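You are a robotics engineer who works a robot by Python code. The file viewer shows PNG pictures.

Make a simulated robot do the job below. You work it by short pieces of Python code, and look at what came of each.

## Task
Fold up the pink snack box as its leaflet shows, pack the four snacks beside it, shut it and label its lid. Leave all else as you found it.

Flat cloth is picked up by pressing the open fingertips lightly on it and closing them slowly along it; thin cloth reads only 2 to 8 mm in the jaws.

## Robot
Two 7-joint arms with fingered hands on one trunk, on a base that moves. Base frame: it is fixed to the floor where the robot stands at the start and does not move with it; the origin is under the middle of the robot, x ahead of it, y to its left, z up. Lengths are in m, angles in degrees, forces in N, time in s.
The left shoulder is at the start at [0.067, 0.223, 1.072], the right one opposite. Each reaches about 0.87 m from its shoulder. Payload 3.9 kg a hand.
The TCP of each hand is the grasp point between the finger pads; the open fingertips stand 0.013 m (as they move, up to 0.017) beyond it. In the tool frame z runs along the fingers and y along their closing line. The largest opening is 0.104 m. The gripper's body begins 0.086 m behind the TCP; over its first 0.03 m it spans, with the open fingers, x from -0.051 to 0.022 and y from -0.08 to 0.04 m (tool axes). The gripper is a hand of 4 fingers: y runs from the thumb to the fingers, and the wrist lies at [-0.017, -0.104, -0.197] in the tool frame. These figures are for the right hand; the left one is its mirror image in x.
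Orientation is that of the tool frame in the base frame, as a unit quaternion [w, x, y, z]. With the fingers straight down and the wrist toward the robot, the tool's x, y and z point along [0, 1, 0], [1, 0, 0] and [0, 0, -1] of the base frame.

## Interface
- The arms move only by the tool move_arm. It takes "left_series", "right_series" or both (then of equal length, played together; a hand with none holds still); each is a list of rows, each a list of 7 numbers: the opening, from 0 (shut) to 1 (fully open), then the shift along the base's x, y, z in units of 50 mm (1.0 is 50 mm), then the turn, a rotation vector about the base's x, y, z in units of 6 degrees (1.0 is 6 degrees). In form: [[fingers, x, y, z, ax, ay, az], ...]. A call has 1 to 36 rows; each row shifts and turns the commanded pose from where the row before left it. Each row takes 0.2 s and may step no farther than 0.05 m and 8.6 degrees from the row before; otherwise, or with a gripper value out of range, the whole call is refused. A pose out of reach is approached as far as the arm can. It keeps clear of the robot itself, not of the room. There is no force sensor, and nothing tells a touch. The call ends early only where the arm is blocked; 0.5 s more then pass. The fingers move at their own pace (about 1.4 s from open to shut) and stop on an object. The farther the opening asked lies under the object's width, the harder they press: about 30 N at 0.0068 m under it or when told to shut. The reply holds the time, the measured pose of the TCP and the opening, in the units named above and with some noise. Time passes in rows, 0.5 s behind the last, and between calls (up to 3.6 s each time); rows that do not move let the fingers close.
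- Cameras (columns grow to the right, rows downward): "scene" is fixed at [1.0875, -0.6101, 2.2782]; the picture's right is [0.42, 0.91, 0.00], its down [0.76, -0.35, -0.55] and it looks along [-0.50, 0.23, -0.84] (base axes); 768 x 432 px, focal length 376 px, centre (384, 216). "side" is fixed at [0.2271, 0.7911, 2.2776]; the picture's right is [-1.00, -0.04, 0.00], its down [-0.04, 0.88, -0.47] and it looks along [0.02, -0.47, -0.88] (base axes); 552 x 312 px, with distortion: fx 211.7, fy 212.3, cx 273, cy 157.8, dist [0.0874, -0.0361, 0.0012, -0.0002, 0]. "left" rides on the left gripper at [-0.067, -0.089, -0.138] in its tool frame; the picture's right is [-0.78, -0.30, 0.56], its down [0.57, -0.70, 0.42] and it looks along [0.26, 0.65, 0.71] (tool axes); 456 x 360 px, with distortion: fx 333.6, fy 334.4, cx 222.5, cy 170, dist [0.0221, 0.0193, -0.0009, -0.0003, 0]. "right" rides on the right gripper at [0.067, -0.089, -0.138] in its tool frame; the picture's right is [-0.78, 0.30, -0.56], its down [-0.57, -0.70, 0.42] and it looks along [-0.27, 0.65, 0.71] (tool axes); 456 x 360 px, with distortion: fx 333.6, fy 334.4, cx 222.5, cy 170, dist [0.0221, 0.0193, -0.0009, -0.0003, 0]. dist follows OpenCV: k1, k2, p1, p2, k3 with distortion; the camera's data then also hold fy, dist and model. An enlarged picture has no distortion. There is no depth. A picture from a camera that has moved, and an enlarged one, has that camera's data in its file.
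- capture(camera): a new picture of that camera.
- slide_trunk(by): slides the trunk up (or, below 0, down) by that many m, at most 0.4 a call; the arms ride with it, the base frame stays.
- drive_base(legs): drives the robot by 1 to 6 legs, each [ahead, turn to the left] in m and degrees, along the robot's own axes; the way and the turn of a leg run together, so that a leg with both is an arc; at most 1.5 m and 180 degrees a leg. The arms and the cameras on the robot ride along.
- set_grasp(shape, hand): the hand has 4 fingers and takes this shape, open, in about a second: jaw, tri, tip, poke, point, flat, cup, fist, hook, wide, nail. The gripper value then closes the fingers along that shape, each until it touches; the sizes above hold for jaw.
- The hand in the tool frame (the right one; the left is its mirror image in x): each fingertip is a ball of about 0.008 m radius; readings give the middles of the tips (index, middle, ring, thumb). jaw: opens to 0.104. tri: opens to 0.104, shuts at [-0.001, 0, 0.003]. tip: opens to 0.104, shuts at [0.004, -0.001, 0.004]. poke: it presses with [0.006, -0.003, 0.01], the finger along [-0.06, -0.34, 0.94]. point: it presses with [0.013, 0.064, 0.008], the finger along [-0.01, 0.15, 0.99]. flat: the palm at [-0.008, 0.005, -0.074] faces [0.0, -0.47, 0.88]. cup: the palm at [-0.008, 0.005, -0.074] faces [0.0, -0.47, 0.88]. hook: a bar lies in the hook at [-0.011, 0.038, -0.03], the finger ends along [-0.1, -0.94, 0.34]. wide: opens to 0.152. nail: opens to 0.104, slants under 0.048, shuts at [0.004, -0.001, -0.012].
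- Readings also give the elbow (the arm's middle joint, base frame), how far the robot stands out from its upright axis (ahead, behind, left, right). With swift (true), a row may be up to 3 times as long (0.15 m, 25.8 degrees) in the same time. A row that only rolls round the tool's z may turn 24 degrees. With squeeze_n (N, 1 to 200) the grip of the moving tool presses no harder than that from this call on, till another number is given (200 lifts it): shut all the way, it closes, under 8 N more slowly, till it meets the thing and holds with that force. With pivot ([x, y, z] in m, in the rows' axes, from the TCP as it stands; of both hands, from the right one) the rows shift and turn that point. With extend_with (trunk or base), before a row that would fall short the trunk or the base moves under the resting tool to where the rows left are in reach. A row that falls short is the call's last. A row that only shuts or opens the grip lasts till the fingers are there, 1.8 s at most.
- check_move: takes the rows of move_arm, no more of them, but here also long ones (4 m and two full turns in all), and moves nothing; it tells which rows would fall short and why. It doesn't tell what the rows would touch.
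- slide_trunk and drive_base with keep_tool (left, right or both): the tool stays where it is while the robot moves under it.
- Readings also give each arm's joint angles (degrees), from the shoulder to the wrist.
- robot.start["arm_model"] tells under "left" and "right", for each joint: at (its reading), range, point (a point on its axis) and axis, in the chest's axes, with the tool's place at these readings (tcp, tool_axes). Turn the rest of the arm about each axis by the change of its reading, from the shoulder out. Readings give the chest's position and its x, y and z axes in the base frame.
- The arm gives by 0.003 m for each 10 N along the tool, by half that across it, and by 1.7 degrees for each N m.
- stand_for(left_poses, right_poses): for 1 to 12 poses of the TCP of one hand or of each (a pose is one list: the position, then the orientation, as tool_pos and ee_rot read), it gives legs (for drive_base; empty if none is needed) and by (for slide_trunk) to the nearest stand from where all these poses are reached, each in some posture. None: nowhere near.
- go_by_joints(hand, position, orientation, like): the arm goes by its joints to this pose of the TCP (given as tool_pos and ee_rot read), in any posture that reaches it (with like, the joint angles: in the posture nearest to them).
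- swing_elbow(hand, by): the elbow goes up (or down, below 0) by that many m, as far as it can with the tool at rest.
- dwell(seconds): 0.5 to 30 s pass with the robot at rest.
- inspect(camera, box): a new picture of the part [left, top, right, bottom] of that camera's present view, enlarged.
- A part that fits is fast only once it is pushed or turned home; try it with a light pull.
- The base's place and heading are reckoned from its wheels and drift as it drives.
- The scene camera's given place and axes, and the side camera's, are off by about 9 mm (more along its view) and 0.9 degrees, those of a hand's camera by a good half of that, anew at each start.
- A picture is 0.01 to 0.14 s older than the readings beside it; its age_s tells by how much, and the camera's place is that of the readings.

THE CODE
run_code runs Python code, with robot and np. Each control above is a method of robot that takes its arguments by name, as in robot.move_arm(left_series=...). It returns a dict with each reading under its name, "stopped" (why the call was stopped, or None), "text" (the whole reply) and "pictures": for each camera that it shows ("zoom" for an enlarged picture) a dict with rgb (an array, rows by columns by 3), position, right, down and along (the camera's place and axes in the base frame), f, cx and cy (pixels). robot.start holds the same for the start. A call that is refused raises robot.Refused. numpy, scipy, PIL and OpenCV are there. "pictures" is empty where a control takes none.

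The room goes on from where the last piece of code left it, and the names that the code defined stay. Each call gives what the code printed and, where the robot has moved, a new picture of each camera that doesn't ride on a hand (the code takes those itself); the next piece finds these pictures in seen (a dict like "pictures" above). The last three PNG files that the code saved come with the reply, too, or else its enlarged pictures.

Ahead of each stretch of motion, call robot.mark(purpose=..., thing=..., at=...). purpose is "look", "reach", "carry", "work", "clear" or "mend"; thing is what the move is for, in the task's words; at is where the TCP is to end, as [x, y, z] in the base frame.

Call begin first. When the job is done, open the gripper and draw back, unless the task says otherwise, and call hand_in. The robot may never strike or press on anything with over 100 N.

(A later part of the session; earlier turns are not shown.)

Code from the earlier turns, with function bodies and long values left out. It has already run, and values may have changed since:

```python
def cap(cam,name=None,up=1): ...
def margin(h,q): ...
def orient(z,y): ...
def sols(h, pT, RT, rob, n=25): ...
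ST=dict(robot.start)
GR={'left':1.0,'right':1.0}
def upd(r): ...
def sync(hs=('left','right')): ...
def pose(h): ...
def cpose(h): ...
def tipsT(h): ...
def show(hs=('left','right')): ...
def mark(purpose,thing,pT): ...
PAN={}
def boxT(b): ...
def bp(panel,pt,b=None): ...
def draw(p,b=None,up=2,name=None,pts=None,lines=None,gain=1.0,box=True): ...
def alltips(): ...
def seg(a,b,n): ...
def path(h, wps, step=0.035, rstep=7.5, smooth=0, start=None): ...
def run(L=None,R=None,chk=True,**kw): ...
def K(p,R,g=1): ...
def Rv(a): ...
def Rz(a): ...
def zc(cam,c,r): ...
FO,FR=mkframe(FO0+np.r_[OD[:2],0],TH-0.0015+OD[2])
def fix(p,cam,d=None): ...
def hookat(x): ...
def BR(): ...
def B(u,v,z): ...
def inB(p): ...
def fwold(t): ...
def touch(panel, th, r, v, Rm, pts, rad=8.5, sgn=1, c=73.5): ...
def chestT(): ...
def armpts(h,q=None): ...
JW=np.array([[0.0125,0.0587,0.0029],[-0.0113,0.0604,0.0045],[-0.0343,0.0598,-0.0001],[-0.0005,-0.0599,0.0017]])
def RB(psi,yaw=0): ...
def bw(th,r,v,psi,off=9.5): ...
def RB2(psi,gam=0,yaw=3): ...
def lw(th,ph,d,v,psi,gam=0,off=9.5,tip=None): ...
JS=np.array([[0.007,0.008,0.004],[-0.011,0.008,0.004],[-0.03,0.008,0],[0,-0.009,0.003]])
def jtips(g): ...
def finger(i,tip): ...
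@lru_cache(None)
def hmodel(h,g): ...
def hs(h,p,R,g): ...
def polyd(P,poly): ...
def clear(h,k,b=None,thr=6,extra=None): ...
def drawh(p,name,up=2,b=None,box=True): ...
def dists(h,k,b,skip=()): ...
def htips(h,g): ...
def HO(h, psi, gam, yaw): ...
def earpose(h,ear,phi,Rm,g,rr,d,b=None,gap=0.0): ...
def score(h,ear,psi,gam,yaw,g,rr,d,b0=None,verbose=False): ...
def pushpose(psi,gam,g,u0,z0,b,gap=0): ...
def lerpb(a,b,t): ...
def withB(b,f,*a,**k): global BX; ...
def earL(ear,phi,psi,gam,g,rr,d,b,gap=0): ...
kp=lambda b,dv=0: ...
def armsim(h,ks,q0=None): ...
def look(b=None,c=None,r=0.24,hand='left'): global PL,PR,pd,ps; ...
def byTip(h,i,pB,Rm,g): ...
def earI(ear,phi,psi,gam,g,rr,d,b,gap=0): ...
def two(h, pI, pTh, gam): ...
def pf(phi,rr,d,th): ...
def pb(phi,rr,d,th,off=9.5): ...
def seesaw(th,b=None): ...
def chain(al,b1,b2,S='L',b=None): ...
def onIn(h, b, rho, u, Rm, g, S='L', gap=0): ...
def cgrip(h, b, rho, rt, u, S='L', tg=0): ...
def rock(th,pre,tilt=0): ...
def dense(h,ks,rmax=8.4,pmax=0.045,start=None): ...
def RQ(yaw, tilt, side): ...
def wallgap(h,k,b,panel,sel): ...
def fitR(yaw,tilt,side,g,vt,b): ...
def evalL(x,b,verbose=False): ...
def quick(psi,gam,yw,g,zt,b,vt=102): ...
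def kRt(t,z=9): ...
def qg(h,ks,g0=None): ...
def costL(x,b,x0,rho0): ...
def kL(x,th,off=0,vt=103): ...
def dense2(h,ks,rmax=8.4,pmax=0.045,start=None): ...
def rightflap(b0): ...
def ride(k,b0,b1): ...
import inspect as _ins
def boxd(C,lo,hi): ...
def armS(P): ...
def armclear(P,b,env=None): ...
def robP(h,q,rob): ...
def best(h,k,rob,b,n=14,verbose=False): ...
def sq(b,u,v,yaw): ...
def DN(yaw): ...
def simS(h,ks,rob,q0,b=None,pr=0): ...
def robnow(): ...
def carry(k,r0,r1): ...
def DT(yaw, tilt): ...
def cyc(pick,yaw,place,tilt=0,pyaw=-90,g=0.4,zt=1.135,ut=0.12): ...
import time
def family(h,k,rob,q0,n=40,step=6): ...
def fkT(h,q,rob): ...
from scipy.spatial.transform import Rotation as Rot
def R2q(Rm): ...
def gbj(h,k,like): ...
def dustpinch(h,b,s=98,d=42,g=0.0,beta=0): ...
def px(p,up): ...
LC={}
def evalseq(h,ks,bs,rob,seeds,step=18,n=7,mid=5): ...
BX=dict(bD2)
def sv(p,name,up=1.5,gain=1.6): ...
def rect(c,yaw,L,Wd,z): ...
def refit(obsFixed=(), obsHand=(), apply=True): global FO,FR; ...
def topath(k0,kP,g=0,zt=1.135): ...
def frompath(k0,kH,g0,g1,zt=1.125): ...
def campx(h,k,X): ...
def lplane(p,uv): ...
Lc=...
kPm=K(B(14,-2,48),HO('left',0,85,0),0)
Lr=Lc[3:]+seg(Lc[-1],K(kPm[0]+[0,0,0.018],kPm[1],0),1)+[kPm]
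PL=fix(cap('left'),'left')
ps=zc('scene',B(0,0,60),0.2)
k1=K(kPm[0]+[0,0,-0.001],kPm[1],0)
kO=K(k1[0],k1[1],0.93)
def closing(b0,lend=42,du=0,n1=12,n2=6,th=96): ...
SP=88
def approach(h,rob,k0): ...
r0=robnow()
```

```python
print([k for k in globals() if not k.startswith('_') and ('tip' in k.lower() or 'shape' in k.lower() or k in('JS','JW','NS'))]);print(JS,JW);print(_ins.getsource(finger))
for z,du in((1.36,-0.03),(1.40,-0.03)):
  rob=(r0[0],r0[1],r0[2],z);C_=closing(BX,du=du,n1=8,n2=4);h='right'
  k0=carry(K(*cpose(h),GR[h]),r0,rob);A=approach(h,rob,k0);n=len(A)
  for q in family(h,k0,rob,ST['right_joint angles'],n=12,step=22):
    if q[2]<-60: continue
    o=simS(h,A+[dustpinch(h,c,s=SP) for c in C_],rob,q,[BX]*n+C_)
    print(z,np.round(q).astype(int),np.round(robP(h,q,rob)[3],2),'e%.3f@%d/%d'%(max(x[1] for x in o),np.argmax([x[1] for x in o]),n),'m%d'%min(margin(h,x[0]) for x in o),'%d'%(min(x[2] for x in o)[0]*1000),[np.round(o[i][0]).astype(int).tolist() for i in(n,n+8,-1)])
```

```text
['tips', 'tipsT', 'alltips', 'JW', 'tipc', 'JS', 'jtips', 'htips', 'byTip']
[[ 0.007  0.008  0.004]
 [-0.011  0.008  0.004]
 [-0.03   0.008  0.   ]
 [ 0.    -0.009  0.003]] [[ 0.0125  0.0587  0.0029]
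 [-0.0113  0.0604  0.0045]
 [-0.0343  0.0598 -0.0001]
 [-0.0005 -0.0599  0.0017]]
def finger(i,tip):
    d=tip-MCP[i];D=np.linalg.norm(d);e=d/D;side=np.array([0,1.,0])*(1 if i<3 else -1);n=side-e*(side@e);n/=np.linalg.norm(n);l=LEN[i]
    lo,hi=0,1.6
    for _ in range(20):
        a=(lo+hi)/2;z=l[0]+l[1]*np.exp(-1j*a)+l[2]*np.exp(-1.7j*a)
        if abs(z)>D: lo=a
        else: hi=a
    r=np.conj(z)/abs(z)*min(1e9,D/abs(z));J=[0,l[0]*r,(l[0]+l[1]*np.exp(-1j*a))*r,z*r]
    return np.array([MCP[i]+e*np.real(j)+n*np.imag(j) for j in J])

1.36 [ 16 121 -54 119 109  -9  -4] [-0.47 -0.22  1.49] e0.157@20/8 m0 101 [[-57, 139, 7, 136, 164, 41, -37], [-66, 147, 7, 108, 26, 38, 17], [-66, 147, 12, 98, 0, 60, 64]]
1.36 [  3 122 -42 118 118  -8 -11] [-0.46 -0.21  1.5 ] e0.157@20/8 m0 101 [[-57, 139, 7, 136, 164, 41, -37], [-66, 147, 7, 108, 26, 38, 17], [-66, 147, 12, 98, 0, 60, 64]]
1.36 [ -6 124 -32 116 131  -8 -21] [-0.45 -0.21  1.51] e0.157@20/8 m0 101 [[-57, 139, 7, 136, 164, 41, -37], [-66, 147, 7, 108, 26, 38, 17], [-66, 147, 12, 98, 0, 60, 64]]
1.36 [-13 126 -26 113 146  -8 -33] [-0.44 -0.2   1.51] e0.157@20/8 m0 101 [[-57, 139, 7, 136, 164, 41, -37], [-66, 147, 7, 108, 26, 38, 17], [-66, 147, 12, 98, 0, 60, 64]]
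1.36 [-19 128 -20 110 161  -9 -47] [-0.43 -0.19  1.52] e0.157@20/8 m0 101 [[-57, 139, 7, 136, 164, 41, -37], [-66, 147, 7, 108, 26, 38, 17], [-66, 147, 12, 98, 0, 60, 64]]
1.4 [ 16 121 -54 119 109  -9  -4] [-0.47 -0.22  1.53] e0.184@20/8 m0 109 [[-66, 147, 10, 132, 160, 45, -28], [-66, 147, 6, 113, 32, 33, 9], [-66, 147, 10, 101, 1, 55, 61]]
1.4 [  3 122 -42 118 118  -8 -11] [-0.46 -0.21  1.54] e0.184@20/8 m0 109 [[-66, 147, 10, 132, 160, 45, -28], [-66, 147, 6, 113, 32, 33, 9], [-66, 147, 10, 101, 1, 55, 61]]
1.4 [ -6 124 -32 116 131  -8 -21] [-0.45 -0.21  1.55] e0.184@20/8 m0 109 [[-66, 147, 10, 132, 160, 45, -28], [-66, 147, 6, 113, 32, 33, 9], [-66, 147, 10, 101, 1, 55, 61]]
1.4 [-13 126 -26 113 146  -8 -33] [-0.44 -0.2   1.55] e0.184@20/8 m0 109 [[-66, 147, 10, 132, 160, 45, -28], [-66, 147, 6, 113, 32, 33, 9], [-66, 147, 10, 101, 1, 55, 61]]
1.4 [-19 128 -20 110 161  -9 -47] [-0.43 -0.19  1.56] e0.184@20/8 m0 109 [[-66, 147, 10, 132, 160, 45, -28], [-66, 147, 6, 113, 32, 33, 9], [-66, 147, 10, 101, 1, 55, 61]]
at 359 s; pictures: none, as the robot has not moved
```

```python
def lidpt(b,s,v,n): return bp('lid',(-(146.7+s),v,n),b)
def lidax(b):
    R_,t=boxT(b)['lid'];return -R_[:,0],R_[:,1],R_[:,2]   # s, v, n
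def clamp(b,g,yaw=22,s=102,v=-92,out=0):
    sh,vh,nh=lidax(b);z=np.cos(np.radians(yaw))*vh-np.sin(np.radians(yaw))*sh;Rm=orient(z,nh)
    return K(lidpt(b,s,v,31.5)-Rm@[0.010,0,0.0035]-out*z,Rm,g)
def toclamp(b):
    k0=dustpinch('right',b,s=SP,g=0.3);k1=dustpinch('right',b,s=145,d=46,g=0.3);sh,vh,nh=lidax(b)
    k2=K(k1[0]-0.07*vh,Rot.from_rotvec(0.25*Rot.from_matrix(clamp(b,0.8)[1]@k1[1].T).as_rotvec()).as_matrix()@k1[1],0.3)
    return path('right',[k1,k2,clamp(b,0.3,out=0.065)],start=k0,step=0.035,rstep=8,smooth=1)
h='right';res=[]
for z,du in((1.33,0),(1.36,0),(1.36,-0.025),(1.40,-0.025)):
  rob=(r0[0],r0[1],r0[2],z);C_=closing(BX,du=du,n1=8,n2=4);bE=C_[-1]
  k0=carry(K(*cpose(h),GR[h]),r0,rob);ku=dustpinch(h,BX,s=175,d=90,g=0.35);A=path(h,[dustpinch(h,BX,s=140,d=48,g=0.35),dustpinch(h,BX,s=SP,g=0.35)],start=ku,step=0.04);n=len(A)
  seq=A+[dustpinch(h,c,s=SP) for c in C_];post=toclamp(bE)+seg(clamp(bE,.8,out=0.065),clamp(bE,.8),2);cands=[]
  for m,q,el in sols(h,ku[0],ku[1],rob,30):
    if q[2]>45 or any(np.abs(q-s).max()<15 for s in cands): continue
    cands.append(q);o=simS(h,seq+post,rob,q,[BX]*n+C_+[bE]*len(post))
    if max(x[1] for x in o[:len(seq)])>0.002: continue
    qa=np.array(ST['right_joint angles']);ks=[fkT(h,qa+(q-qa)*t,rob) for t in np.linspace(0,1,13)];Pp=np.array([k[0] for k in ks]);res.append((z,du,q))
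    print(len(res)-1,z,du,np.round(q).astype(int),np.round(el,2),'m%d'%min(margin(h,x[0]) for x in o[:len(seq)]),np.round(o[len(seq)-1][0]).astype(int),'| post e%.3f m%d'%(max(x[1] for x in o[len(seq):]),min(margin(h,x[0]) for x in o[len(seq):])),np.round(o[-1][0]).astype(int),'| len %.2f'%np.linalg.norm(np.diff(Pp,axis=0),axis=1).sum(),[c for k in ks for c in clear(h,k,BX,thr=20)][:2])
```

```text
0 1.33 0 [ -38   31   40  131 -117   67  164] [-0.64 -0.11  1.14] m0 [ 41  37 -31  29 -93 114  85] | post e0.030 m0 [ 18  78 -63  80 -20  48 172] | len 0.89 ['tuck/thumb2 14']
1 1.33 0 [ -49   46   39  130 -111   54  172] [-0.66 -0.16  1.21] m0 [ 42  38 -37  29 -88 113  85] | post e0.030 m0 [ 18  78 -63  80 -20  48 172] | len 0.77 ['tuck/thumbtip 6']
2 1.36 0 [ -41   32   36  129 -118   61  163] [-0.65 -0.11  1.18] m3 [ 46  33 -35  16 -94 111  77] | post e0.062 m0 [  20   -2   67   74 -156  113  172] | len 0.85 ['tuck/thumb2 17']
3 1.36 0 [-66  65  25 143  33 -33  36] [-0.65 -0.19  1.34] m0 [ 53  39 -92  21 -41 103  76] | post e0.041 m0 [  71   71 -143   86   41   48  133] | len 0.41 ['dustR/thumb1 9', 'lid/thumb2 9']
4 1.36 0 [ -50   48   34  128 -112   47  172] [-0.66 -0.16  1.25] m0 [ 46  34 -41  16 -89 111  77] | post e0.041 m0 [  71   71 -143   86   41   48  133] | len 0.73 ['tuck/thumbtip 9']
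5 1.36 -0.025 [ -43   37   35  129 -116   57  165] [-0.66 -0.12  1.2 ] m2 [ 37  39 -37  33 -88 110  85] | post e0.024 m0 [  16   -4   66   78 -153  114  172] | len 0.81 ['tuck/thumb2 14']
6 1.36 -0.025 [-65  65  25 143  33 -33  36] [-0.65 -0.19  1.34] m0 [ 51  48 -90  38 -42  97  80] | post e0.022 m0 [  8  73 -53  78 -27  49 172] | len 0.41 ['dustR/thumb1 9', 'lid/thumb2 8']
7 1.4 -0.025 [ -25   -1   44  128 -133   78  137] [-0.58  0.04  1.13] m1 [  39   27   -2   18 -129  112   74] | post e0.039 m0 [  16   -2   66   70 -153  109  168] | len 1.07 []
8 1.4 -0.025 [-56  58  14 139  30 -35  29] [-0.66 -0.18  1.33] m0 [  63   37 -147   32    9   93   65] | post e0.041 m0 [  63   69 -138   83   42   48  128] | len 0.41 ['dustR/thumb2 17', 'lid/thumb2 11']
9 1.4 -0.025 [-48  41  14 141  36 -48  11] [-0.67 -0.13  1.26] m3 [  41   39  -47   46  105 -104  -80] | post e0.032 m0 [ 71  15 147  64 -62 -94 -42] | len 0.50 ['lid/thumb1 17', 'tuck/thumb1 16']
10 1.4 -0.025 [ -49   46   28  124 -116   43  169] [-0.66 -0.15  1.28] m0 [ 43  33 -44  15 -87 107  75] | post e0.039 m0 [  63   69 -138   83   42   48  128] | len 0.70 ['tuck/thumb2 15']
11 1.4 -0.025 [-40  22  17 141  36 -62  -5] [-0.65 -0.05  1.18] m2 [  37   35  -36   46   95 -108  -79] | post e0.032 m0 [ 71  15 147  64 -62 -94 -42] | len 0.60 []
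12 1.4 -0.025 [-64  70  15 137  18 -26  49] [-0.63 -0.21  1.39] m7 [  54   39 -114   24  -21   97   71] | post e0.040 m0 [  6  64 -47  68 -35  53 172] | len 0.34 ['dustR/thumb2 9', 'lid/thumbtip 18']
13 1.4 -0.025 [ -8 -21  38 141  20 -91 -43] [-0.49  0.13  1.12] m0 [  34   28  -16   45   75 -115  -80] | post e0.032 m0 [ 71  15 147  64 -62 -94 -42] | len 0.93 []
at 359 s; pictures: none, as the robot has not moved
```

```python
def search(h,rob,du,post_fn,nseed=24,show_=3):
    C_=closing(BX,lend=43,du=du,n1=8,n2=4);bE=C_[-1]
    ku=dustpinch(h,BX,s=160,d=60,g=0.35);A=path(h,[dustpinch(h,BX,s=SP,g=0.35)],start=ku,step=0.04);n=len(A)
    seq=A+[dustpinch(h,c,s=SP) for c in C_];post=post_fn(bE);cands=[];out=[]
    for m,q,el in sols(h,ku[0],ku[1],rob,nseed):
        if q[2]>45 or any(np.abs(q-s).max()<15 for s in cands): continue
        cands.append(q);o=simS(h,seq,rob,q,[BX]*n+C_)
        if max(x[1] for x in o)>0.002: continue
        o2=simS(h,post,rob,o[-1][0],bE)
        out.append((round(max(x[1] for x in o2),3),round(min(margin(h,x[0]) for x in o)),round(min(margin(h,x[0]) for x in o2)),round(min(x[2] for x in o+o2)[0]*1000),[np.round(x).astype(int).tolist() for x in(q,o[-1][0],o2[-1][0])]))
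    out.sort(key=lambda r:(r[0]>0.002,-min(r[1],r[2])));return out
postR=lambda bE:toclamp(bE)+seg(clamp(bE,.8,out=0.065),clamp(bE,.8),2)
def tuckpose(b,th,g,pitch=0,v=0,d=50,gap=0,h='left'):
    P=bp('tuck',(-(291+d),v,-9.3-gap),dict(b,tuck=th));Rm=BR()@Rv(pitch)@DN(0)
    return K(P-Rm@htips(h,g)[:2].mean(0),Rm,g)
def postL(bE):
    k0=dustpinch('left',bE,s=SP,g=0.3);k1=dustpinch('left',bE,s=150,d=46,g=0.3);sh,vh,nh=lidax(bE)
    k2=K(k1[0]+0.065*vh,k1[1],0.3);k4=tuckpose(bE,0,0.8,gap=25);k3=seg(k2,k4,2)[0];k3=K(k2[0]-0.09*nh,k3[1],0.5)
    return path('left',[k1,k2,k3,k4]+[tuckpose(bE,t,0.8) for t in(0,35,70,105)],start=k0,step=0.05,rstep=10,smooth=1)
t0=time.time()
for rob,du in (((-0.547,0.066,0,1.42),0),((-0.547,0.066,0,1.40),-0.03),((-0.547,0.0,0,1.42),0),((-0.547,0.12,0,1.42),-0.02)):
    print(rob,du)
    for h,pf in(('right',postR),('left',postL)):
        for r in search(h,rob,du,pf)[:2]: print('   ',h,r)
print(time.time()-t0)
```

```text
(-0.547, 0.066, 0, 1.42) 0
    right (np.float64(0.104), 11, 0, 93, [[-41, 10, -32, 140, -23, -58, 19], [50, 16, -51, 32, 103, -94, -71], [47, 14, -79, 2, 164, -71, -7]])
    right (np.float64(0.104), 0, 0, 91, [[-52, -23, -32, 139, -21, -55, -16], [45, 9, -23, 32, 74, -102, -72], [47, 14, -79, 2, 164, -71, -7]])
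    left (np.float64(0.0), 11, 13, 13, [[-47, 0, -34, 139, -28, -56, 14], [44, 19, -44, 43, 98, -94, -65], [15, 24, -65, 105, -12, -78, 75]])
    left (np.float64(0.0), 11, 11, 13, [[-38, 20, -36, 140, -28, -60, 35], [49, 23, -61, 42, 115, -88, -67], [32, 33, -80, 108, -1, -79, 92]])
(-0.547, 0.066, 0, 1.4) -0.03
    right (np.float64(0.0), 8, 9, 92, [[-48, -13, -33, 142, -23, -59, -5], [32, 17, -27, 60, 81, -104, -58], [-10, 19, -11, 104, 64, -66, 46]])
    right (np.float64(0.0), 8, 17, 96, [[-42, 4, -33, 143, -23, -62, 13], [37, 25, -43, 61, 98, -95, -58], [3, 52, -40, 106, 87, -36, 55]])
    left (np.float64(0.0), 8, 7, 13, [[-48, -5, -36, 142, -29, -58, 8], [32, 24, -36, 65, 91, -97, -55], [7, 20, -61, 111, -19, -81, 68]])
    left (np.float64(0.0), 8, 5, 13, [[-42, 10, -36, 143, -28, -62, 24], [38, 30, -49, 65, 104, -89, -56], [18, 29, -71, 113, -10, -83, 81]])
(-0.547, 0.0, 0, 1.42) 0
    right (np.float64(0.109), 14, 0, 93, [[-46, -7, -42, 134, -37, -55, 13], [54, 3, -40, 21, 91, -93, -72], [48, 7, -80, 2, 164, -64, -5]])
    right (np.float64(0.109), 16, 0, 93, [[-34, 12, -44, 135, -35, -63, 33], [54, 4, -40, 21, 91, -93, -72], [48, 7, -80, 2, 164, -64, -5]])
    left (np.float64(0.004), 8, 8, 13, [[-38, 47, -27, 143, -16, -55, 53], [55, 28, -80, 36, 134, -88, -77], [3, 27, -53, 111, -14, -72, 63]])
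    left (np.float64(0.004), 8, 8, 13, [[-43, 20, -23, 143, -13, -56, 25], [47, 27, -57, 40, 112, -93, -72], [3, 27, -53, 111, -14, -72, 63]])
(-0.547, 0.12, 0, 1.42) -0.02
    right (np.float64(0.012), 4, 0, 89, [[-45, -13, 7, 140, -159, 59, 148], [40, 16, -15, 20, -116, 103, 87], [13, -23, 61, 82, -159, 100, 171]])
    right (np.float64(0.105), 9, 0, 96, [[-34, 51, -28, 142, -14, -54, 55], [56, 30, -84, 44, 136, -85, -76], [44, 19, -78, 2, 164, -76, -11]])
    left (np.float64(0.0), 16, 12, 13, [[-36, 13, -45, 135, -38, -63, 37], [45, 21, -58, 52, 109, -84, -59], [28, 22, -78, 102, -6, -83, 89]])
    left (np.float64(0.0), 10, 14, 13, [[-51, -10, -43, 134, -40, -52, 12], [37, 14, -36, 52, 86, -94, -57], [7, 9, -61, 98, -23, -79, 68]])
29.678020477294922
at 359 s; pictures: none, as the robot has not moved
```

```python
S2=(-0.549,0.066,0,1.415);TR={}
for h,sv_,qh in(('right',-1,[-42,8,-33,141,-23,-60,17]),('left',1,[-42,10,-36,141,-28,-61,24])):
    ku=dustpinch(h,BX,s=160,d=60,g=0.35);kt=K((-0.10,0.066+sv_*0.25,1.155),DN(1.5),0.35)
    q=family(h,ku,S2,qh,n=0)[0];Pth=path(h,[kt],start=ku,step=0.03);o=simS(h,Pth,S2,q,BX);TR[h]=(kt,o[-1][0]);print(h,np.round(q),np.round(o[-1][0]),max(x[1] for x in o),min(margin(h,x[0]) for x in o),np.round(robP(h,o[-1][0],S2)[[3,5]],2).tolist())
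def drivesim(r,legs,n=10):
    out=[tuple(r)]
    for d,a in legs:
        for i in range(n):
            u,v,hd,z=out[-1];hm=np.radians(hd+a/n/2);out.append((u+d/n*np.cos(hm),v+d/n*np.sin(hm),hd+a/n,z))
    return out
def sweep(rs,Q,b):
    w=(9,'')
    for r in rs:
        for h,q in Q.items():
            c=armclear(robP(h,q,r),b);w=min(w,(c[0],h+' '+c[1]+str(np.round(r,2))))
            D,N=dists(h,fkT(h,q,r),b);n_=min(D,key=lambda k:D[k].min());w=min(w,(D[n_].min()/1000,h+' '+n_+'/'+N[D[n_].argmin()]+str(np.round(r,2))))
    base=max(r[0]+0.235*abs(np.cos(np.radians(r[2])))+0.21*abs(np.sin(np.radians(r[2]))) for r in rs);return w,round(base,3)
r0=robnow();r1=(r0[0],r0[1],r0[2],1.415);pL,RL=cpose('left');kL=K(pL+[0.02,0,0.055],RL,0.6)
qL=simS('left',seg(K(pL,RL,0.9),kL,2),r0,ST['left_joint angles'],BX)[-1][0]
D1=drivesim(r1,[[-0.105,0],[0,-90-r0[2]],[0.10,0]]);print(np.round(D1[-1],3),sweep(D1,{'left':qL,'right':np.array(ST['right_joint angles'])},BX))
D2=drivesim(D1[-1],[[0.157,90]],20);print(np.round(D2[-1],3),sweep(D2,{h:TR[h][1] for h in TR},BX))
rm=D1[-1]
for h,qa in(('left',qL),('right',np.array(ST['right_joint angles']))):
    ks=[fkT(h,qa+(TR[h][1]-qa)*t,rm) for t in np.linspace(0,1,13)];Pp=np.array([k[0] for k in ks]);print(h,np.round(Pp[::2],2).tolist(),min(armclear(robP(h,qa+(TR[h][1]-qa)*t,rm),BX) for t in np.linspace(0,1,13)))
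```

```text
right [-41.   8. -32. 140. -23. -59.  17.] [ -4.   8.  -6. 140.   4. -98.   8.] 1.4432713796704237e-05 0.6001559847981355 [[-0.47, -0.2, 1.13], [-0.2, -0.2, 1.35]]
left [-42.  10. -35. 140. -28. -59.  24.] [ -4.   9.  -7. 140.   2. -98.  12.] 1.9538127768207623e-05 0.35552018631065607 [[-0.47, 0.33, 1.13], [-0.2, 0.33, 1.35]]
[ -0.648   0.168 -90.      1.415] ((np.float64(0.045111735278764414), 'left tuck/thumbtip[-0.65  0.27 -9.53  1.42]'), np.float64(-0.306))
[-0.548  0.068  0.     1.415] ((np.float64(0.05378916009638531), 'left tuck/thumbtip[ -0.62   0.1  -49.5    1.42]'), np.float64(-0.289))
left [[-0.84, -0.32, 1.16], [-0.87, -0.24, 1.15], [-0.88, -0.21, 1.19], [-0.85, -0.25, 1.23], [-0.75, -0.31, 1.25], [-0.59, -0.34, 1.21], [-0.4, -0.28, 1.16]] (np.float64(0.12415973455129242), 'tuck/elbow')
right [[-1.15, -0.27, 1.12], [-1.0, -0.28, 1.05], [-0.88, -0.28, 1.04], [-0.8, -0.3, 1.07], [-0.78, -0.32, 1.12], [-0.82, -0.32, 1.16], [-0.9, -0.28, 1.16]] (np.float64(0.6501410068901834), 'tuck/elbow')
at 359 s; pictures: none, as the robot has not moved
```

```python
for h,sv_ in(('right',-1),('left',1)):
    kt=K((-0.06,0.066+sv_*0.26,1.155),DN(1.5),0.35);q=simS(h,seg(TR[h][0],kt,2),S2,TR[h][1],BX)[-1][0];TR[h]=(kt,q);print(np.round(q))
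print(sweep(D2,{h:TR[h][1] for h in TR},BX))
mark('reach','dust flaps of the lid',dustpinch('left',BX,s=SP)[0])
run([(p,R_,0.35) for p,R_,g in seg(K(pL,RL,0.9),kL,2)])
r=upd(robot.slide_trunk(by=round(1.415-ST['chest position'][2],3)));print(r['stopped'],ST['chest position'])
r=upd(robot.drive_base(legs=[[-0.105,0],[0,-89.4],[0.10,0]]));print(r['stopped']);sync();rm=robnow();print(np.round(rm,3))
```

```text
[  3.   9.  -2. 132.   7. -97.   8.]
[  3.  10.  -4. 132.   5. -97.  11.]
((np.float64(0.06796357920390642), 'left LEAF/ringtip[-0.55  0.07  0.    1.42]'), np.float64(-0.289))
None [0.0407, 0.4604, 1.4124]
None
[ -0.649   0.162 -90.168   1.412]
at 369 s; pictures: scene, side
```

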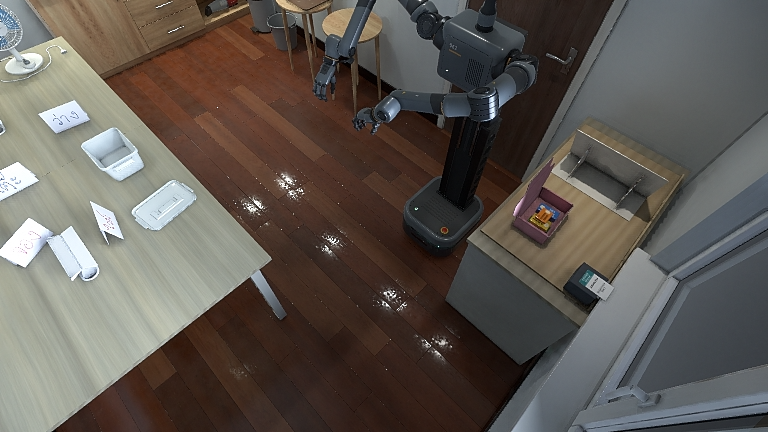

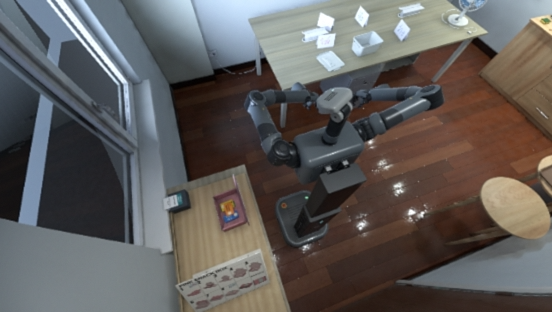

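```python
for h in('left','right'):
    k=carry(TR[h][0],S2,rm);r=gbj(h,k,TR[h][1]);print(h,r['stopped'],ST[h+'_joint angles'])
rm=robnow();Q={h:np.array(ST[h+'_joint angles']) for h in('left','right')}
D2=drivesim(rm,[[0.157,90.1]],20);print(np.round(D2[-1],3),sweep(D2,Q,BX))
if sweep(D2,Q,BX)[0][0]>0.04:
    r=upd(robot.drive_base(legs=[[0.157,90.1]]));print(r['stopped']);sync();show();print(np.round(robnow(),3))
    zl=zc('scene',pose('left')[0]+[0,0,0.02],0.08);draw(zl,name='a.png',up=1.4,box=False,pts=alltips(),gain=1.4)
    zr=zc('side',pose('right')[0]+[0,0,0.02],0.08);draw(zr,name='b.png',up=1.8,box=False,pts=alltips(),gain=1.4)
    zr2=zc('scene',pose('right')[0]+[0,0,0.02],0.08);draw(zr2,name='c.png',up=1.4,box=False,pts=alltips(),gain=1.4)
```

```text
left None [4.0, 10.3, -3.5, 130.7, 5.4, -97.0, 11.5]
right None [4.2, 10.0, -2.4, 130.5, 7.4, -96.9, 8.2]
[-0.549  0.07  -0.081  1.412] ((np.float64(0.06568228830769175), 'left LEAF/ringtip[-0.55  0.07 -0.08  1.41]'), np.float64(-0.289))
None
t 381.1 stopped None robot [0.1107, 0.2766, 22.4] chest [0.1121, 0.2771, 1.4117]
left jaw p [-0.0515  0.326   1.1502] err mm [0. 0. 0.] rot err [0. 0. 0.] w 0.0371 q [3.9, 10.1, -3.8, 130.7, 4.8, -96.9, 11.8] elb [-0.42  0.34  1.13]
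   tips [[-24.3, 318.2, 1146.6], [-26.4, 337.8, 1145.8], [-26.1, 359.9, 1149.9], [-77.4, 324.7, 1147.6]]
right jaw p [-0.0531 -0.1928  1.1517] err mm [0. 0. 0.] rot err [0. 0. 0.] w 0.0405 q [4.1, 10.0, -2.3, 130.7, 7.5, -97.0, 8.2] elb [-0.43 -0.2   1.13]
   tips [[-24.2, -182.6, 1148.2], [-23.8, -203.1, 1149.0], [-23.8, -224.0, 1151.5], [-82.2, -194.1, 1148.7]]
[-0.548  0.07  -0.155  1.412]
at 381 s; pictures: scene, side, a.png, b.png, c.png
```

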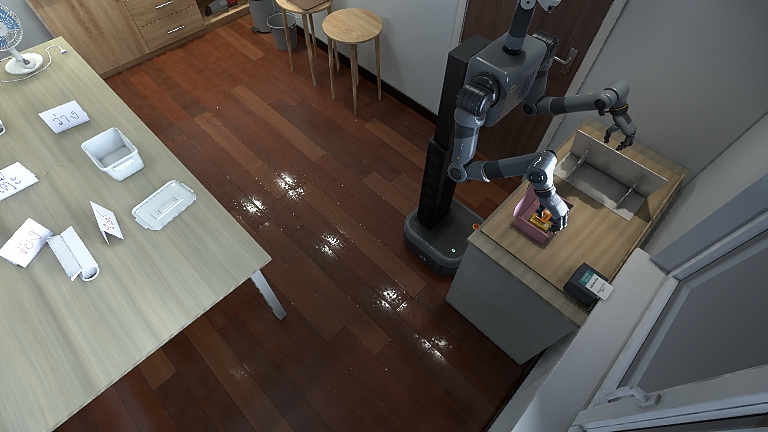

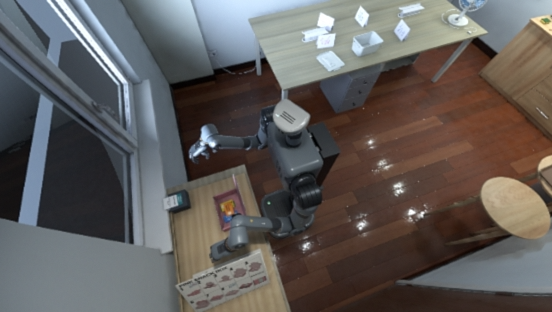

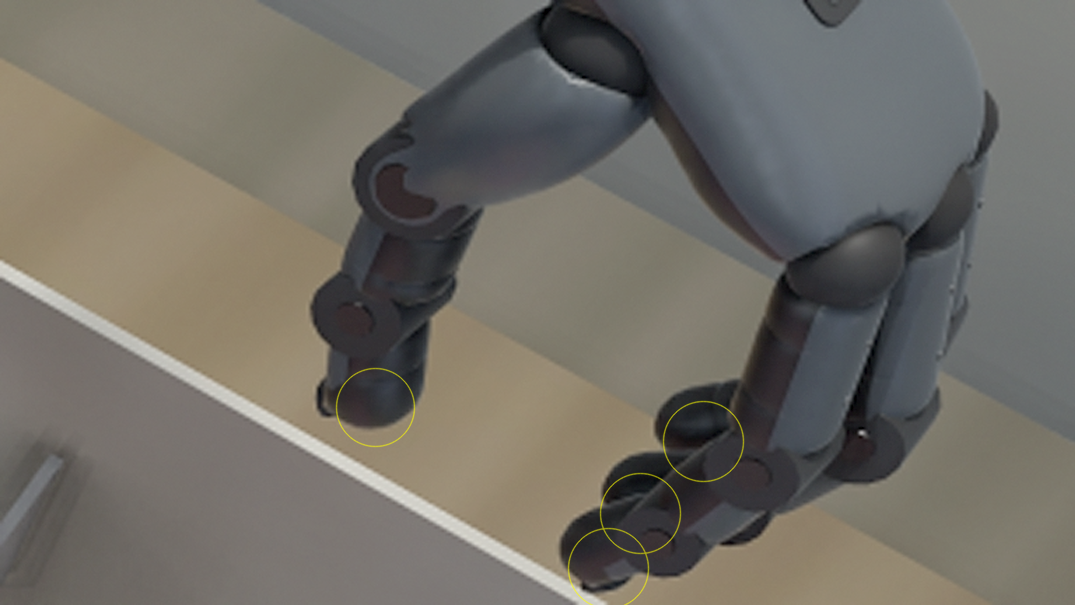

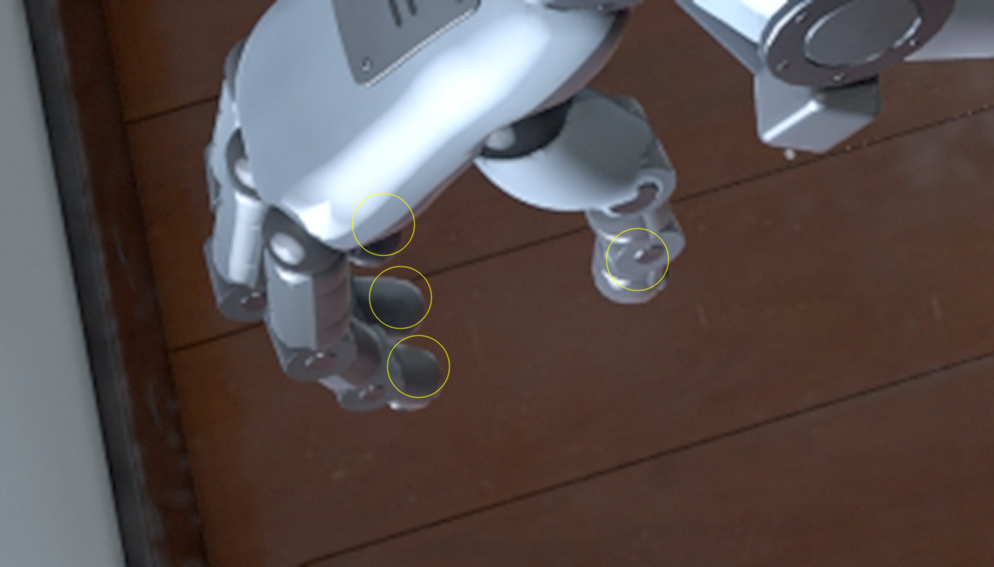

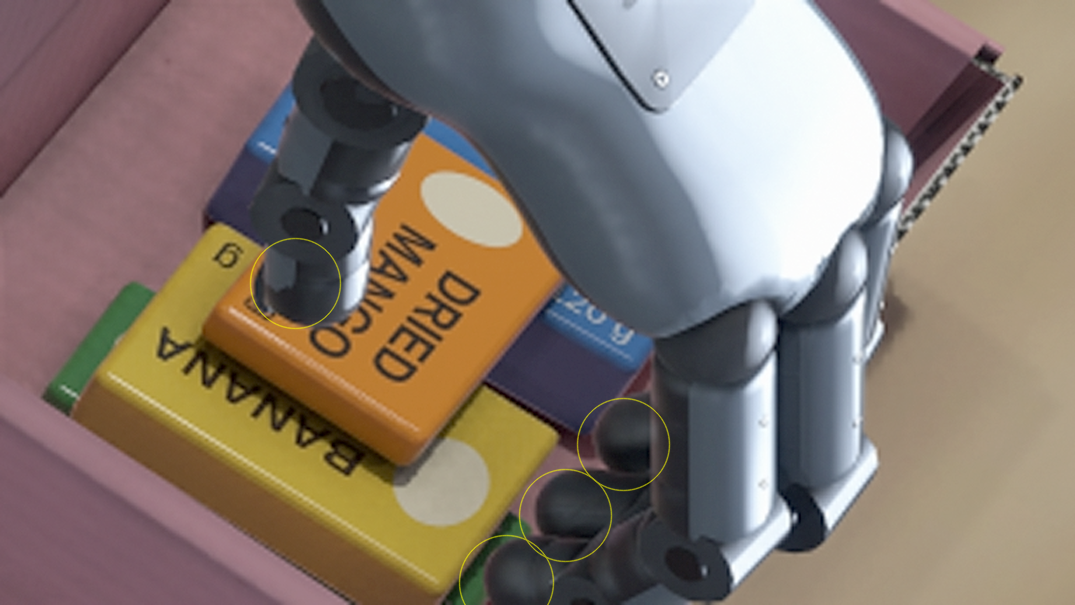

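```python
tl=tipsT('left');tr=tipsT('right')
refit([(zl,tl[3],px((376,388),1.4)),(zl,tl[0],px((599,548),1.4)),(zl,tl[2],px((694,424),1.4)),(zr,tr[3],px((627,270),1.8)),(zr,tr[0],px((411,376),1.8)),(zr,tr[1],px((394,305),1.8)),(zr2,tr[2],px((638,438),1.4)),(zr2,tr[1],px((580,512),1.4)),(zr2,tr[3],px((313,280),1.4))])
sync();S2=robnow();print(np.round(S2,3))
DU=-0.03;C_=closing(BX,lend=43,du=DU,n1=12,n2=6);AP={};SEQ={}
for h in('left','right'):
    sv_=1 if h=='left' else -1;kp=dustpinch(h,BX,s=SP,g=0.35)
    AP[h]=path(h,[(dustpinch(h,BX,s=158,d=78)[0]+[0.055,0,0],kp[1],0.35),(dustpinch(h,BX,s=150,d=52)[0]+[0.002,0,0],kp[1],0.35),(dustpinch(h,BX,s=122,d=44)[0],kp[1],0.35),kp],step=0.033,smooth=1)
    SEQ[h]=[dustpinch(h,c,s=SP) for c in C_];n=len(AP[h])
    o=simS(h,AP[h]+SEQ[h],S2,ST[h+'_joint angles'],[BX]*n+C_,pr=3);print(n,'e%.4f'%max(x[1] for x in o),min(margin(h,x[0]) for x in o),min(x[2] for x in o))
    print([(i,clear(h,k,BX,thr=10)) for i,k in enumerate(AP[h]) if clear(h,k,BX,thr=10)])
    print([(i,[c for c in clear(h,K(k[0],k[1],0.02),C_[i],thr=10) if not c.startswith('dust')]) for i,k in enumerate(SEQ[h])][::3])
```

```text
du,dv,dyaw [-0.14  7.59  0.57] res [ 1.4  2.3  2.5  4.   4.5  4.8 26.3  3.8  3.2]
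[-0.549  0.072  0.419  1.412]
0 [-0.07  0.32  1.13] [ -2   9  -8 133   1 -93  13] e0.000 m11 144 leaf/fore [-0.46  0.34  1.12]
3 [-0.12  0.27  1.08] [-19   7 -21 136 -11 -77  17] e0.000 m7 159 leaf/fore [-0.55  0.32  1.13]
6 [-0.17  0.23  1.04] [-35   7 -33 136 -25 -62  22] e0.000 m7 138 tuck/fore [-0.63  0.3   1.16]
9 [-0.2   0.21  0.99] [-41   7 -36 129 -32 -52  28] e0.000 m14 111 tuck/fore [-0.66  0.29  1.18]
12 [-0.19  0.21  0.97] [-37  12 -34 128 -24 -50  23] e0.000 m16 102 tuck/fore [-0.64  0.32  1.17]
15 [-0.17  0.2   0.98] [-25  30 -34 130   2 -51   7] e0.000 m14 104 tuck/fore [-0.59  0.42  1.17]
18 [-0.16  0.19  0.98] [-11  45 -37 129  28 -50 -10] e0.000 m14 80 leaf/fore [-0.51  0.49  1.19]
21 [-0.15  0.18  0.98] [  5  53 -43 126  52 -51 -31] e0.000 m17 80 leaf/fore [-0.44  0.51  1.22]
24 [-0.14  0.17  0.97] [ 19  50 -47 115  75 -62 -47] e0.000 m28 78 leaf/fore [-0.37  0.5   1.23]
27 [-0.13  0.17  0.95] [ 32  38 -48  87  96 -78 -53] e0.000 m37 52 leaf/fore [-0.31  0.44  1.22]
29 [-0.12  0.17  0.93] [ 39  27 -50  60 103 -89 -58] e0.000 m26 43 leaf/fore [-0.27  0.38  1.22]
11 e0.0001 7.611970560535724 (np.float64(0.0430230262526913), 'leaf/fore')
[]
[(0, []), (3, []), (6, []), (9, []), (12, ['tuck/idx0 10']), (15, ['tuck/idx0 10']), (18, ['tuck/idx0 10'])]
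0 [-0.07 -0.17  1.13] [ -3   9  -6 133   4 -92   9] e0.000 m10 199 tuck/fore [-0.46 -0.19  1.12]
3 [-0.12 -0.13  1.07] [-23   6 -19 136  -9 -72  11] e0.000 m7 159 tuck/fore [-0.57 -0.17  1.13]
6 [-0.18 -0.09  1.03] [-40   5 -30 137 -22 -58  15] e0.000 m6 137 tuck/fore [-0.65 -0.15  1.17]
9 [-0.19 -0.08  0.97] [-41   4 -30 128 -25 -48  18] e0.000 m16 101 tuck/fore [-0.65 -0.14  1.18]
12 [-0.17 -0.08  0.98] [-34  16 -29 130  -7 -50   8] e0.000 m14 103 tuck/fore [-0.63 -0.21  1.17]
15 [-0.16 -0.07  0.98] [-22  34 -29 130  18 -51  -7] e0.000 m13 105 tuck/fore [-0.57 -0.3   1.18]
18 [-0.15 -0.06  0.98] [ -8  47 -32 128  43 -52 -26] e0.000 m16 105 tuck/fore [-0.49 -0.35  1.2 ]
21 [-0.15 -0.04  0.98] [  6  51 -38 123  63 -58 -47] e0.000 m20 104 tuck/fore [-0.43 -0.36  1.22]
24 [-0.13 -0.03  0.97] [ 21  45 -42 105  83 -73 -54] e0.000 m38 104 tuck/fore [-0.35 -0.33  1.22]
27 [-0.12 -0.03  0.94] [ 34  32 -45  72  97 -88 -58] e0.000 m26 99 tuck/fore [-0.29 -0.26  1.22]
28 [-0.12 -0.03  0.93] [ 39  25 -46  57  99 -93 -61] e0.000 m21 95 tuck/fore [-0.27 -0.23  1.22]
10 e0.0002 6.520174717659501 (np.float64(0.09562767843674681), 'tuck/fore')
[]
[(0, []), (3, []), (6, []), (9, []), (12, ['tuck/idx0 10']), (15, ['tuck/idx0 10']), (18, ['tuck/idx0 10'])]
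at 381 s; pictures: none, as the robot has not moved
```

```python
FO=FO+FR@np.array([-0.14,7.59,0])/1000;FR=FR@Rz(0.57);print(np.round(tipsT('left')[3]-tl[3],5))
refit([(zl,tl[3],px((376,388),1.4)),(zl,tl[0],px((599,548),1.4)),(zl,tl[2],px((694,424),1.4)),(zr,tr[3],px((627,270),1.8)),(zr,tr[0],px((411,376),1.8)),(zr,tr[1],px((394,305),1.8)),(zr2,tr[0],px((638,438),1.4)),(zr2,tr[1],px((580,512),1.4)),(zr2,tr[2],px((530,580),1.4)),(zr2,tr[3],px((313,280),1.4))])
sync();S2=robnow();print(np.round(S2,3))
PL=fix(cap('left'),'left');PR=fix(cap('right'),'right');lab=np.array([LC[k] for k in('freeL','freeR','topR','topL')])
draw(PR,BX,name='b.png',up=2.2,gain=1.4,lines=[lab]);draw(PL,BX,name='a.png',up=2.2,gain=1.4)
pd=zc('side',B(-60,0,150),0.2);draw(pd,BX,name='c.png',up=2,gain=1.3)
```

```text
[-0. -0.  0.]
du,dv,dyaw [0.11 3.16 0.55] res [1.8 0.9 0.2 1.  0.8 1.1 0.6 0.7 0.5 0.2]
[-0.549  0.068  0.401  1.412]
at 381 s; pictures: b.png, a.png, c.png
```

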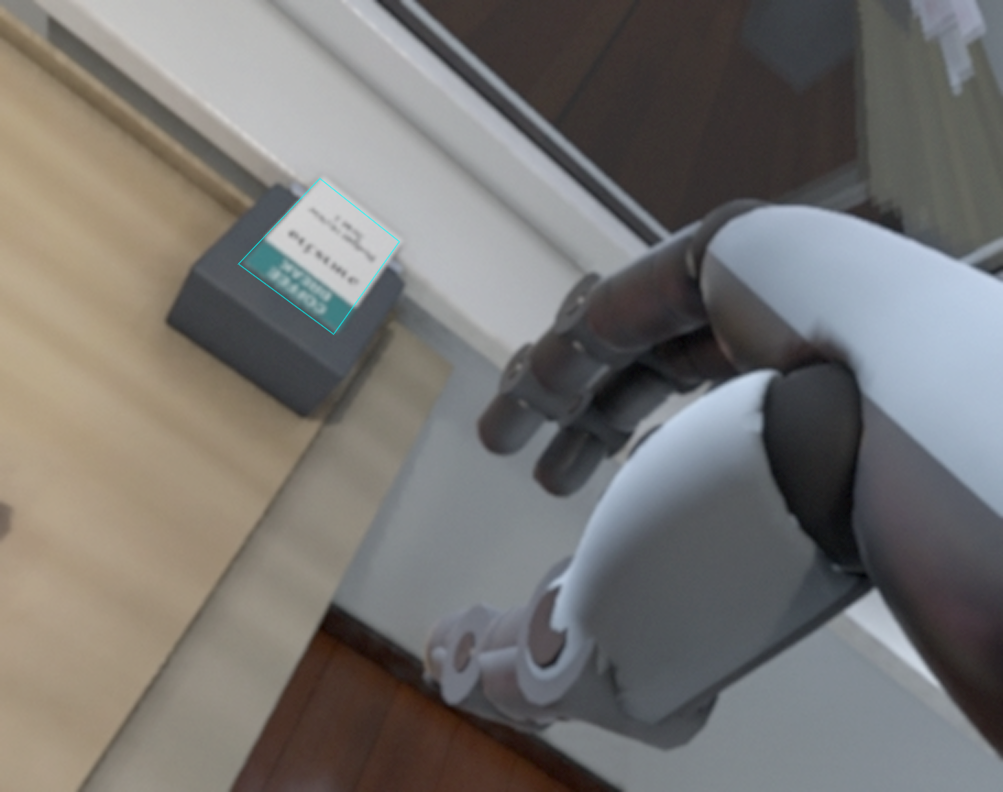

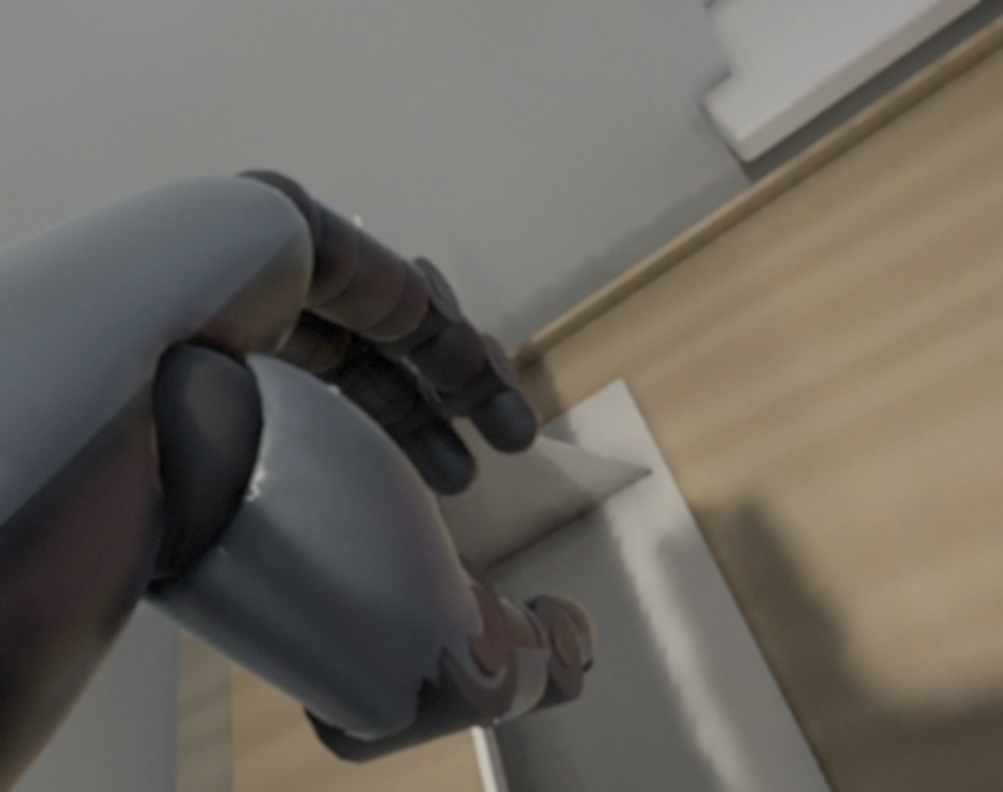

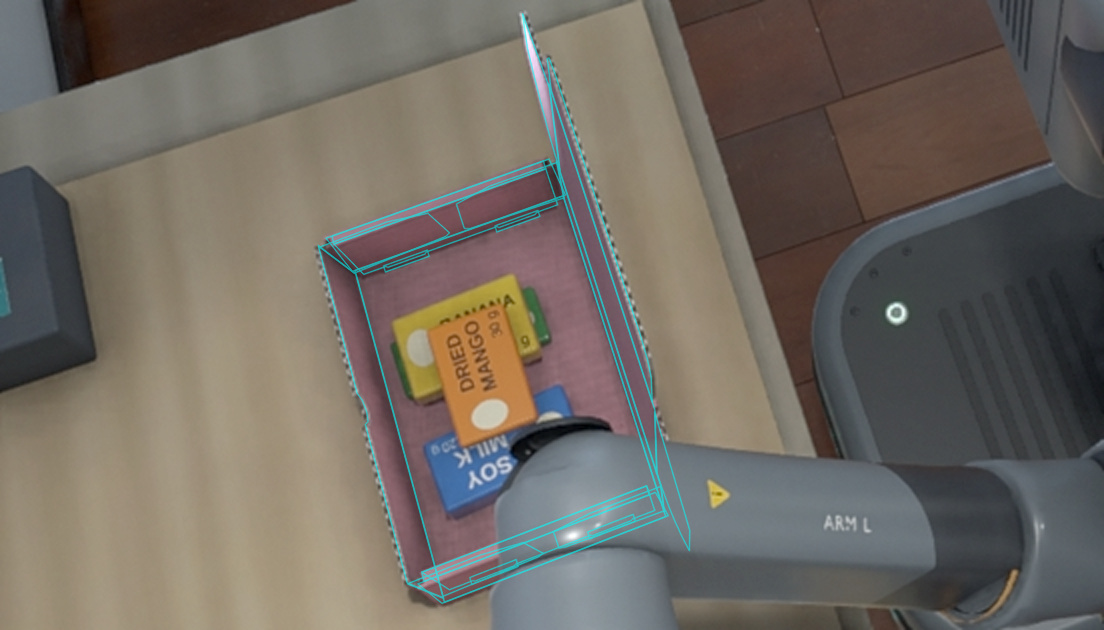

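```python
import inspect as _ins
print(BX, robnow(), GR)
```

```text
{'u': np.float64(-0.10130719002892483), 'v': np.float64(0.06593208278054212), 'yaw': 1.5, 'z': 0.8135, 'roll': 0.0, 'pitch': 0.0, 'front': np.float64(83.89647488173581), 'back': np.float64(85.34897068708055), 'lid': -1.5, 'tuck': 0.0, 'efL': 90, 'ebL': 90, 'sideL': 90, 'topL': 90, 'inL': 90, 'dustL': 0.0, 'efR': 90, 'ebR': 90, 'sideR': 90, 'topR': 90, 'inR': 90, 'dustR': 0.0} (np.float64(-0.5487775532730013), np.float64(0.06782811967271188), np.float64(0.4014611744301095), np.float64(1.4117)) {'left': 0.35, 'right': np.float64(0.4)}
at 381 s; pictures: none, as the robot has not moved
```

```python
look(r=0.3)
print(pose('left'),pose('right'))
print(PAN)
```

```text
(array([-0.0545,  0.3286,  1.1502]), array([[-0.0395,  0.9992, -0.0033],
       [ 0.9992,  0.0394, -0.0023],
       [-0.0022, -0.0034, -1.    ]])) (array([-0.0511, -0.1901,  1.1517]), array([[-0.035 ,  0.9994, -0.0011],
       [ 0.9994,  0.035 ,  0.0016],
       [ 0.0017, -0.0011, -1.    ]]))
{'base': (None, array([0., 0., 0.]), array([0., 0., 1.]), array([[ 0.0735,  0.1155,  0.    ],
       [ 0.0735, -0.1155,  0.    ],
       [-0.0735, -0.1155,  0.    ],
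       [-0.0735,  0.1155,  0.    ]])), 'front': ('base', array([0.0735, 0.    , 0.    ]), array([ 0., -1.,  0.]), array([[ 0.0735,  0.113 ,  0.    ],
       [ 0.1465,  0.113 ,  0.    ],
       [ 0.1465,  0.0105,  0.    ],
       [ 0.139 ,  0.007 ,  0.    ],
       [ 0.136 ,  0.    ,  0.    ],
       [ 0.139 , -0.007 ,  0.    ],
       [ 0.1465, -0.0105,  0.    ],
       [ 0.1465, -0.113 ,  0.    ],
       [ 0.0735, -0.113 ,  0.    ]])), 'back': ('base', array([-0.0735,  0.    ,  0.    ]), array([0., 1., 0.]), array([[-0.0735,  0.113 ,  0.    ],
       [-0.1467,  0.113 ,  0.    ],
       [-0.1467, -0.113 ,  0.    ],
       [-0.0735, -0.113 ,  0.    ]])), 'lid': ('back', array([-0.1467,  0.    ,  0.    ]), array([0., 1., 0.]), array([[-0.1467,  0.105 ,  0.    ],
       [-0.291 ,  0.105 ,  0.    ],
       [-0.291 , -0.105 ,  0.    ],
       [-0.1467, -0.105 ,  0.    ]])), 'tuck': ('lid', array([-0.291,  0.   ,  0.   ]), array([0., 1., 0.]), array([[-0.291,  0.1  ,  0.   ],
       [-0.338,  0.1  ,  0.   ],
       [-0.352,  0.094,  0.   ],
       [-0.358,  0.08 ,  0.   ],
       [-0.358, -0.08 ,  0.   ],
       [-0.352, -0.094,  0.   ],
       [-0.338, -0.1  ,  0.   ],
       [-0.291, -0.1  ,  0.   ]])), 'efL': ('front', array([0.    , 0.1125, 0.    ]), array([1., 0., 0.]), array([[0.0773, 0.1125, 0.    ],
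       [0.0773, 0.178 , 0.    ],
       [0.081 , 0.182 , 0.    ],
       [0.129 , 0.182 , 0.    ],
       [0.1415, 0.158 , 0.    ],
       [0.1445, 0.1125, 0.    ]])), 'ebL': ('back', array([0.    , 0.1125, 0.    ]), array([1., 0., 0.]), array([[-0.0773,  0.1125,  0.    ],
       [-0.0773,  0.178 ,  0.    ],
       [-0.081 ,  0.182 ,  0.    ],
       [-0.129 ,  0.182 ,  0.    ],
       [-0.1415,  0.158 ,  0.    ],
       [-0.1445,  0.1125,  0.    ]])), 'sideL': ('base', array([0.    , 0.1155, 0.    ]), array([1., 0., 0.]), array([[ 0.0752,  0.1155,  0.    ],
       [ 0.0752,  0.1893,  0.    ],
       [-0.0752,  0.1893,  0.    ],
       [-0.0752,  0.1155,  0.    ]])), 'topL': ('sideL', array([0.    , 0.1893, 0.    ]), array([1., 0., 0.]), array([[ 0.0713,  0.1893,  0.    ],
       [ 0.0713,  0.195 ,  0.    ],
       [-0.0713,  0.195 ,  0.    ],
       [-0.0713,  0.1893,  0.    ]])), 'inL': ('topL', array([0.   , 0.195, 0.   ]), array([1., 0., 0.]), array([[ 0.0713,  0.195 ,  0.    ],
       [ 0.0682,  0.2663,  0.    ],
       [ 0.053 ,  0.2663,  0.    ],
       [ 0.052 ,  0.2693,  0.    ],
       [ 0.026 ,  0.2693,  0.    ],
       [ 0.025 ,  0.2663,  0.    ],
       [-0.025 ,  0.2663,  0.    ],
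       [-0.026 ,  0.2693,  0.    ],
       [-0.052 ,  0.2693,  0.    ],
       [-0.053 ,  0.2663,  0.    ],
       [-0.0682,  0.2663,  0.    ],
       [-0.0713,  0.195 ,  0.    ]])), 'dustL': ('lid', array([0.    , 0.1045, 0.    ]), array([1., 0., 0.]), array([[-0.15  ,  0.1045,  0.    ],
       [-0.151 ,  0.115 ,  0.    ],
       [-0.158 ,  0.128 ,  0.    ],
       [-0.17  ,  0.141 ,  0.    ],
       [-0.188 ,  0.155 ,  0.    ],
       [-0.21  ,  0.1685,  0.    ],
       [-0.262 ,  0.1685,  0.    ],
       [-0.285 ,  0.1045,  0.    ]])), 'efR': ('front', array([ 0.    , -0.1125,  0.    ]), array([-1.,  0.,  0.]), array([[ 0.0773, -0.1125,  0.    ],
       [ 0.0773, -0.178 ,  0.    ],
       [ 0.081 , -0.182 ,  0.    ],
       [ 0.129 , -0.182 ,  0.    ],
       [ 0.1415, -0.158 ,  0.    ],
       [ 0.1445, -0.1125,  0.    ]])), 'ebR': ('back', array([ 0.    , -0.1125,  0.    ]), array([-1.,  0.,  0.]), array([[-0.0773, -0.1125,  0.    ],
       [-0.0773, -0.178 ,  0.    ],
       [-0.081 , -0.182 ,  0.    ],
       [-0.129 , -0.182 ,  0.    ],
       [-0.1415, -0.158 ,  0.    ],
       [-0.1445, -0.1125,  0.    ]])), 'sideR': ('base', array([ 0.    , -0.1155,  0.    ]), array([-1.,  0.,  0.]), array([[ 0.0752, -0.1155,  0.    ],
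       [ 0.0752, -0.1893,  0.    ],
       [-0.0752, -0.1893,  0.    ],
       [-0.0752, -0.1155,  0.    ]])), 'topR': ('sideR', array([ 0.    , -0.1893,  0.    ]), array([-1.,  0.,  0.]), array([[ 0.0713, -0.1893,  0.    ],
       [ 0.0713, -0.195 ,  0.    ],
       [-0.0713, -0.195 ,  0.    ],
       [-0.0713, -0.1893,  0.    ]])), 'inR': ('topR', array([ 0.   , -0.195,  0.   ]), array([-1.,  0.,  0.]), array([[ 0.0713, -0.195 ,  0.    ],
       [ 0.0682, -0.2663,  0.    ],
       [ 0.053 , -0.2663,  0.    ],
       [ 0.052 , -0.2693,  0.    ],
       [ 0.026 , -0.2693,  0.    ],
       [ 0.025 , -0.2663,  0.    ],
       [-0.025 , -0.2663,  0.    ],
       [-0.026 , -0.2693,  0.    ],
       [-0.052 , -0.2693,  0.    ],
       [-0.053 , -0.2663,  0.    ],
       [-0.0682, -0.2663,  0.    ],
       [-0.0713, -0.195 ,  0.    ]])), 'dustR': ('lid', array([ 0.    , -0.1045,  0.    ]), array([-1.,  0.,  0.]), array([[-0.15  , -0.1045,  0.    ],
       [-0.151 , -0.115 ,  0.    ],
       [-0.158 , -0.128 ,  0.    ],
       [-0.17  , -0.141 ,  0.    ],
       [-0.188 , -0.155 ,  0.    ],
       [-0.21  , -0.1685,  0.    ],
       [-0.262 , -0.1685,  0.    ],
       [-0.285 , -0.1045,  0.    ]]))}
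at 381 s; pictures: a.png, b.png, c.png
```

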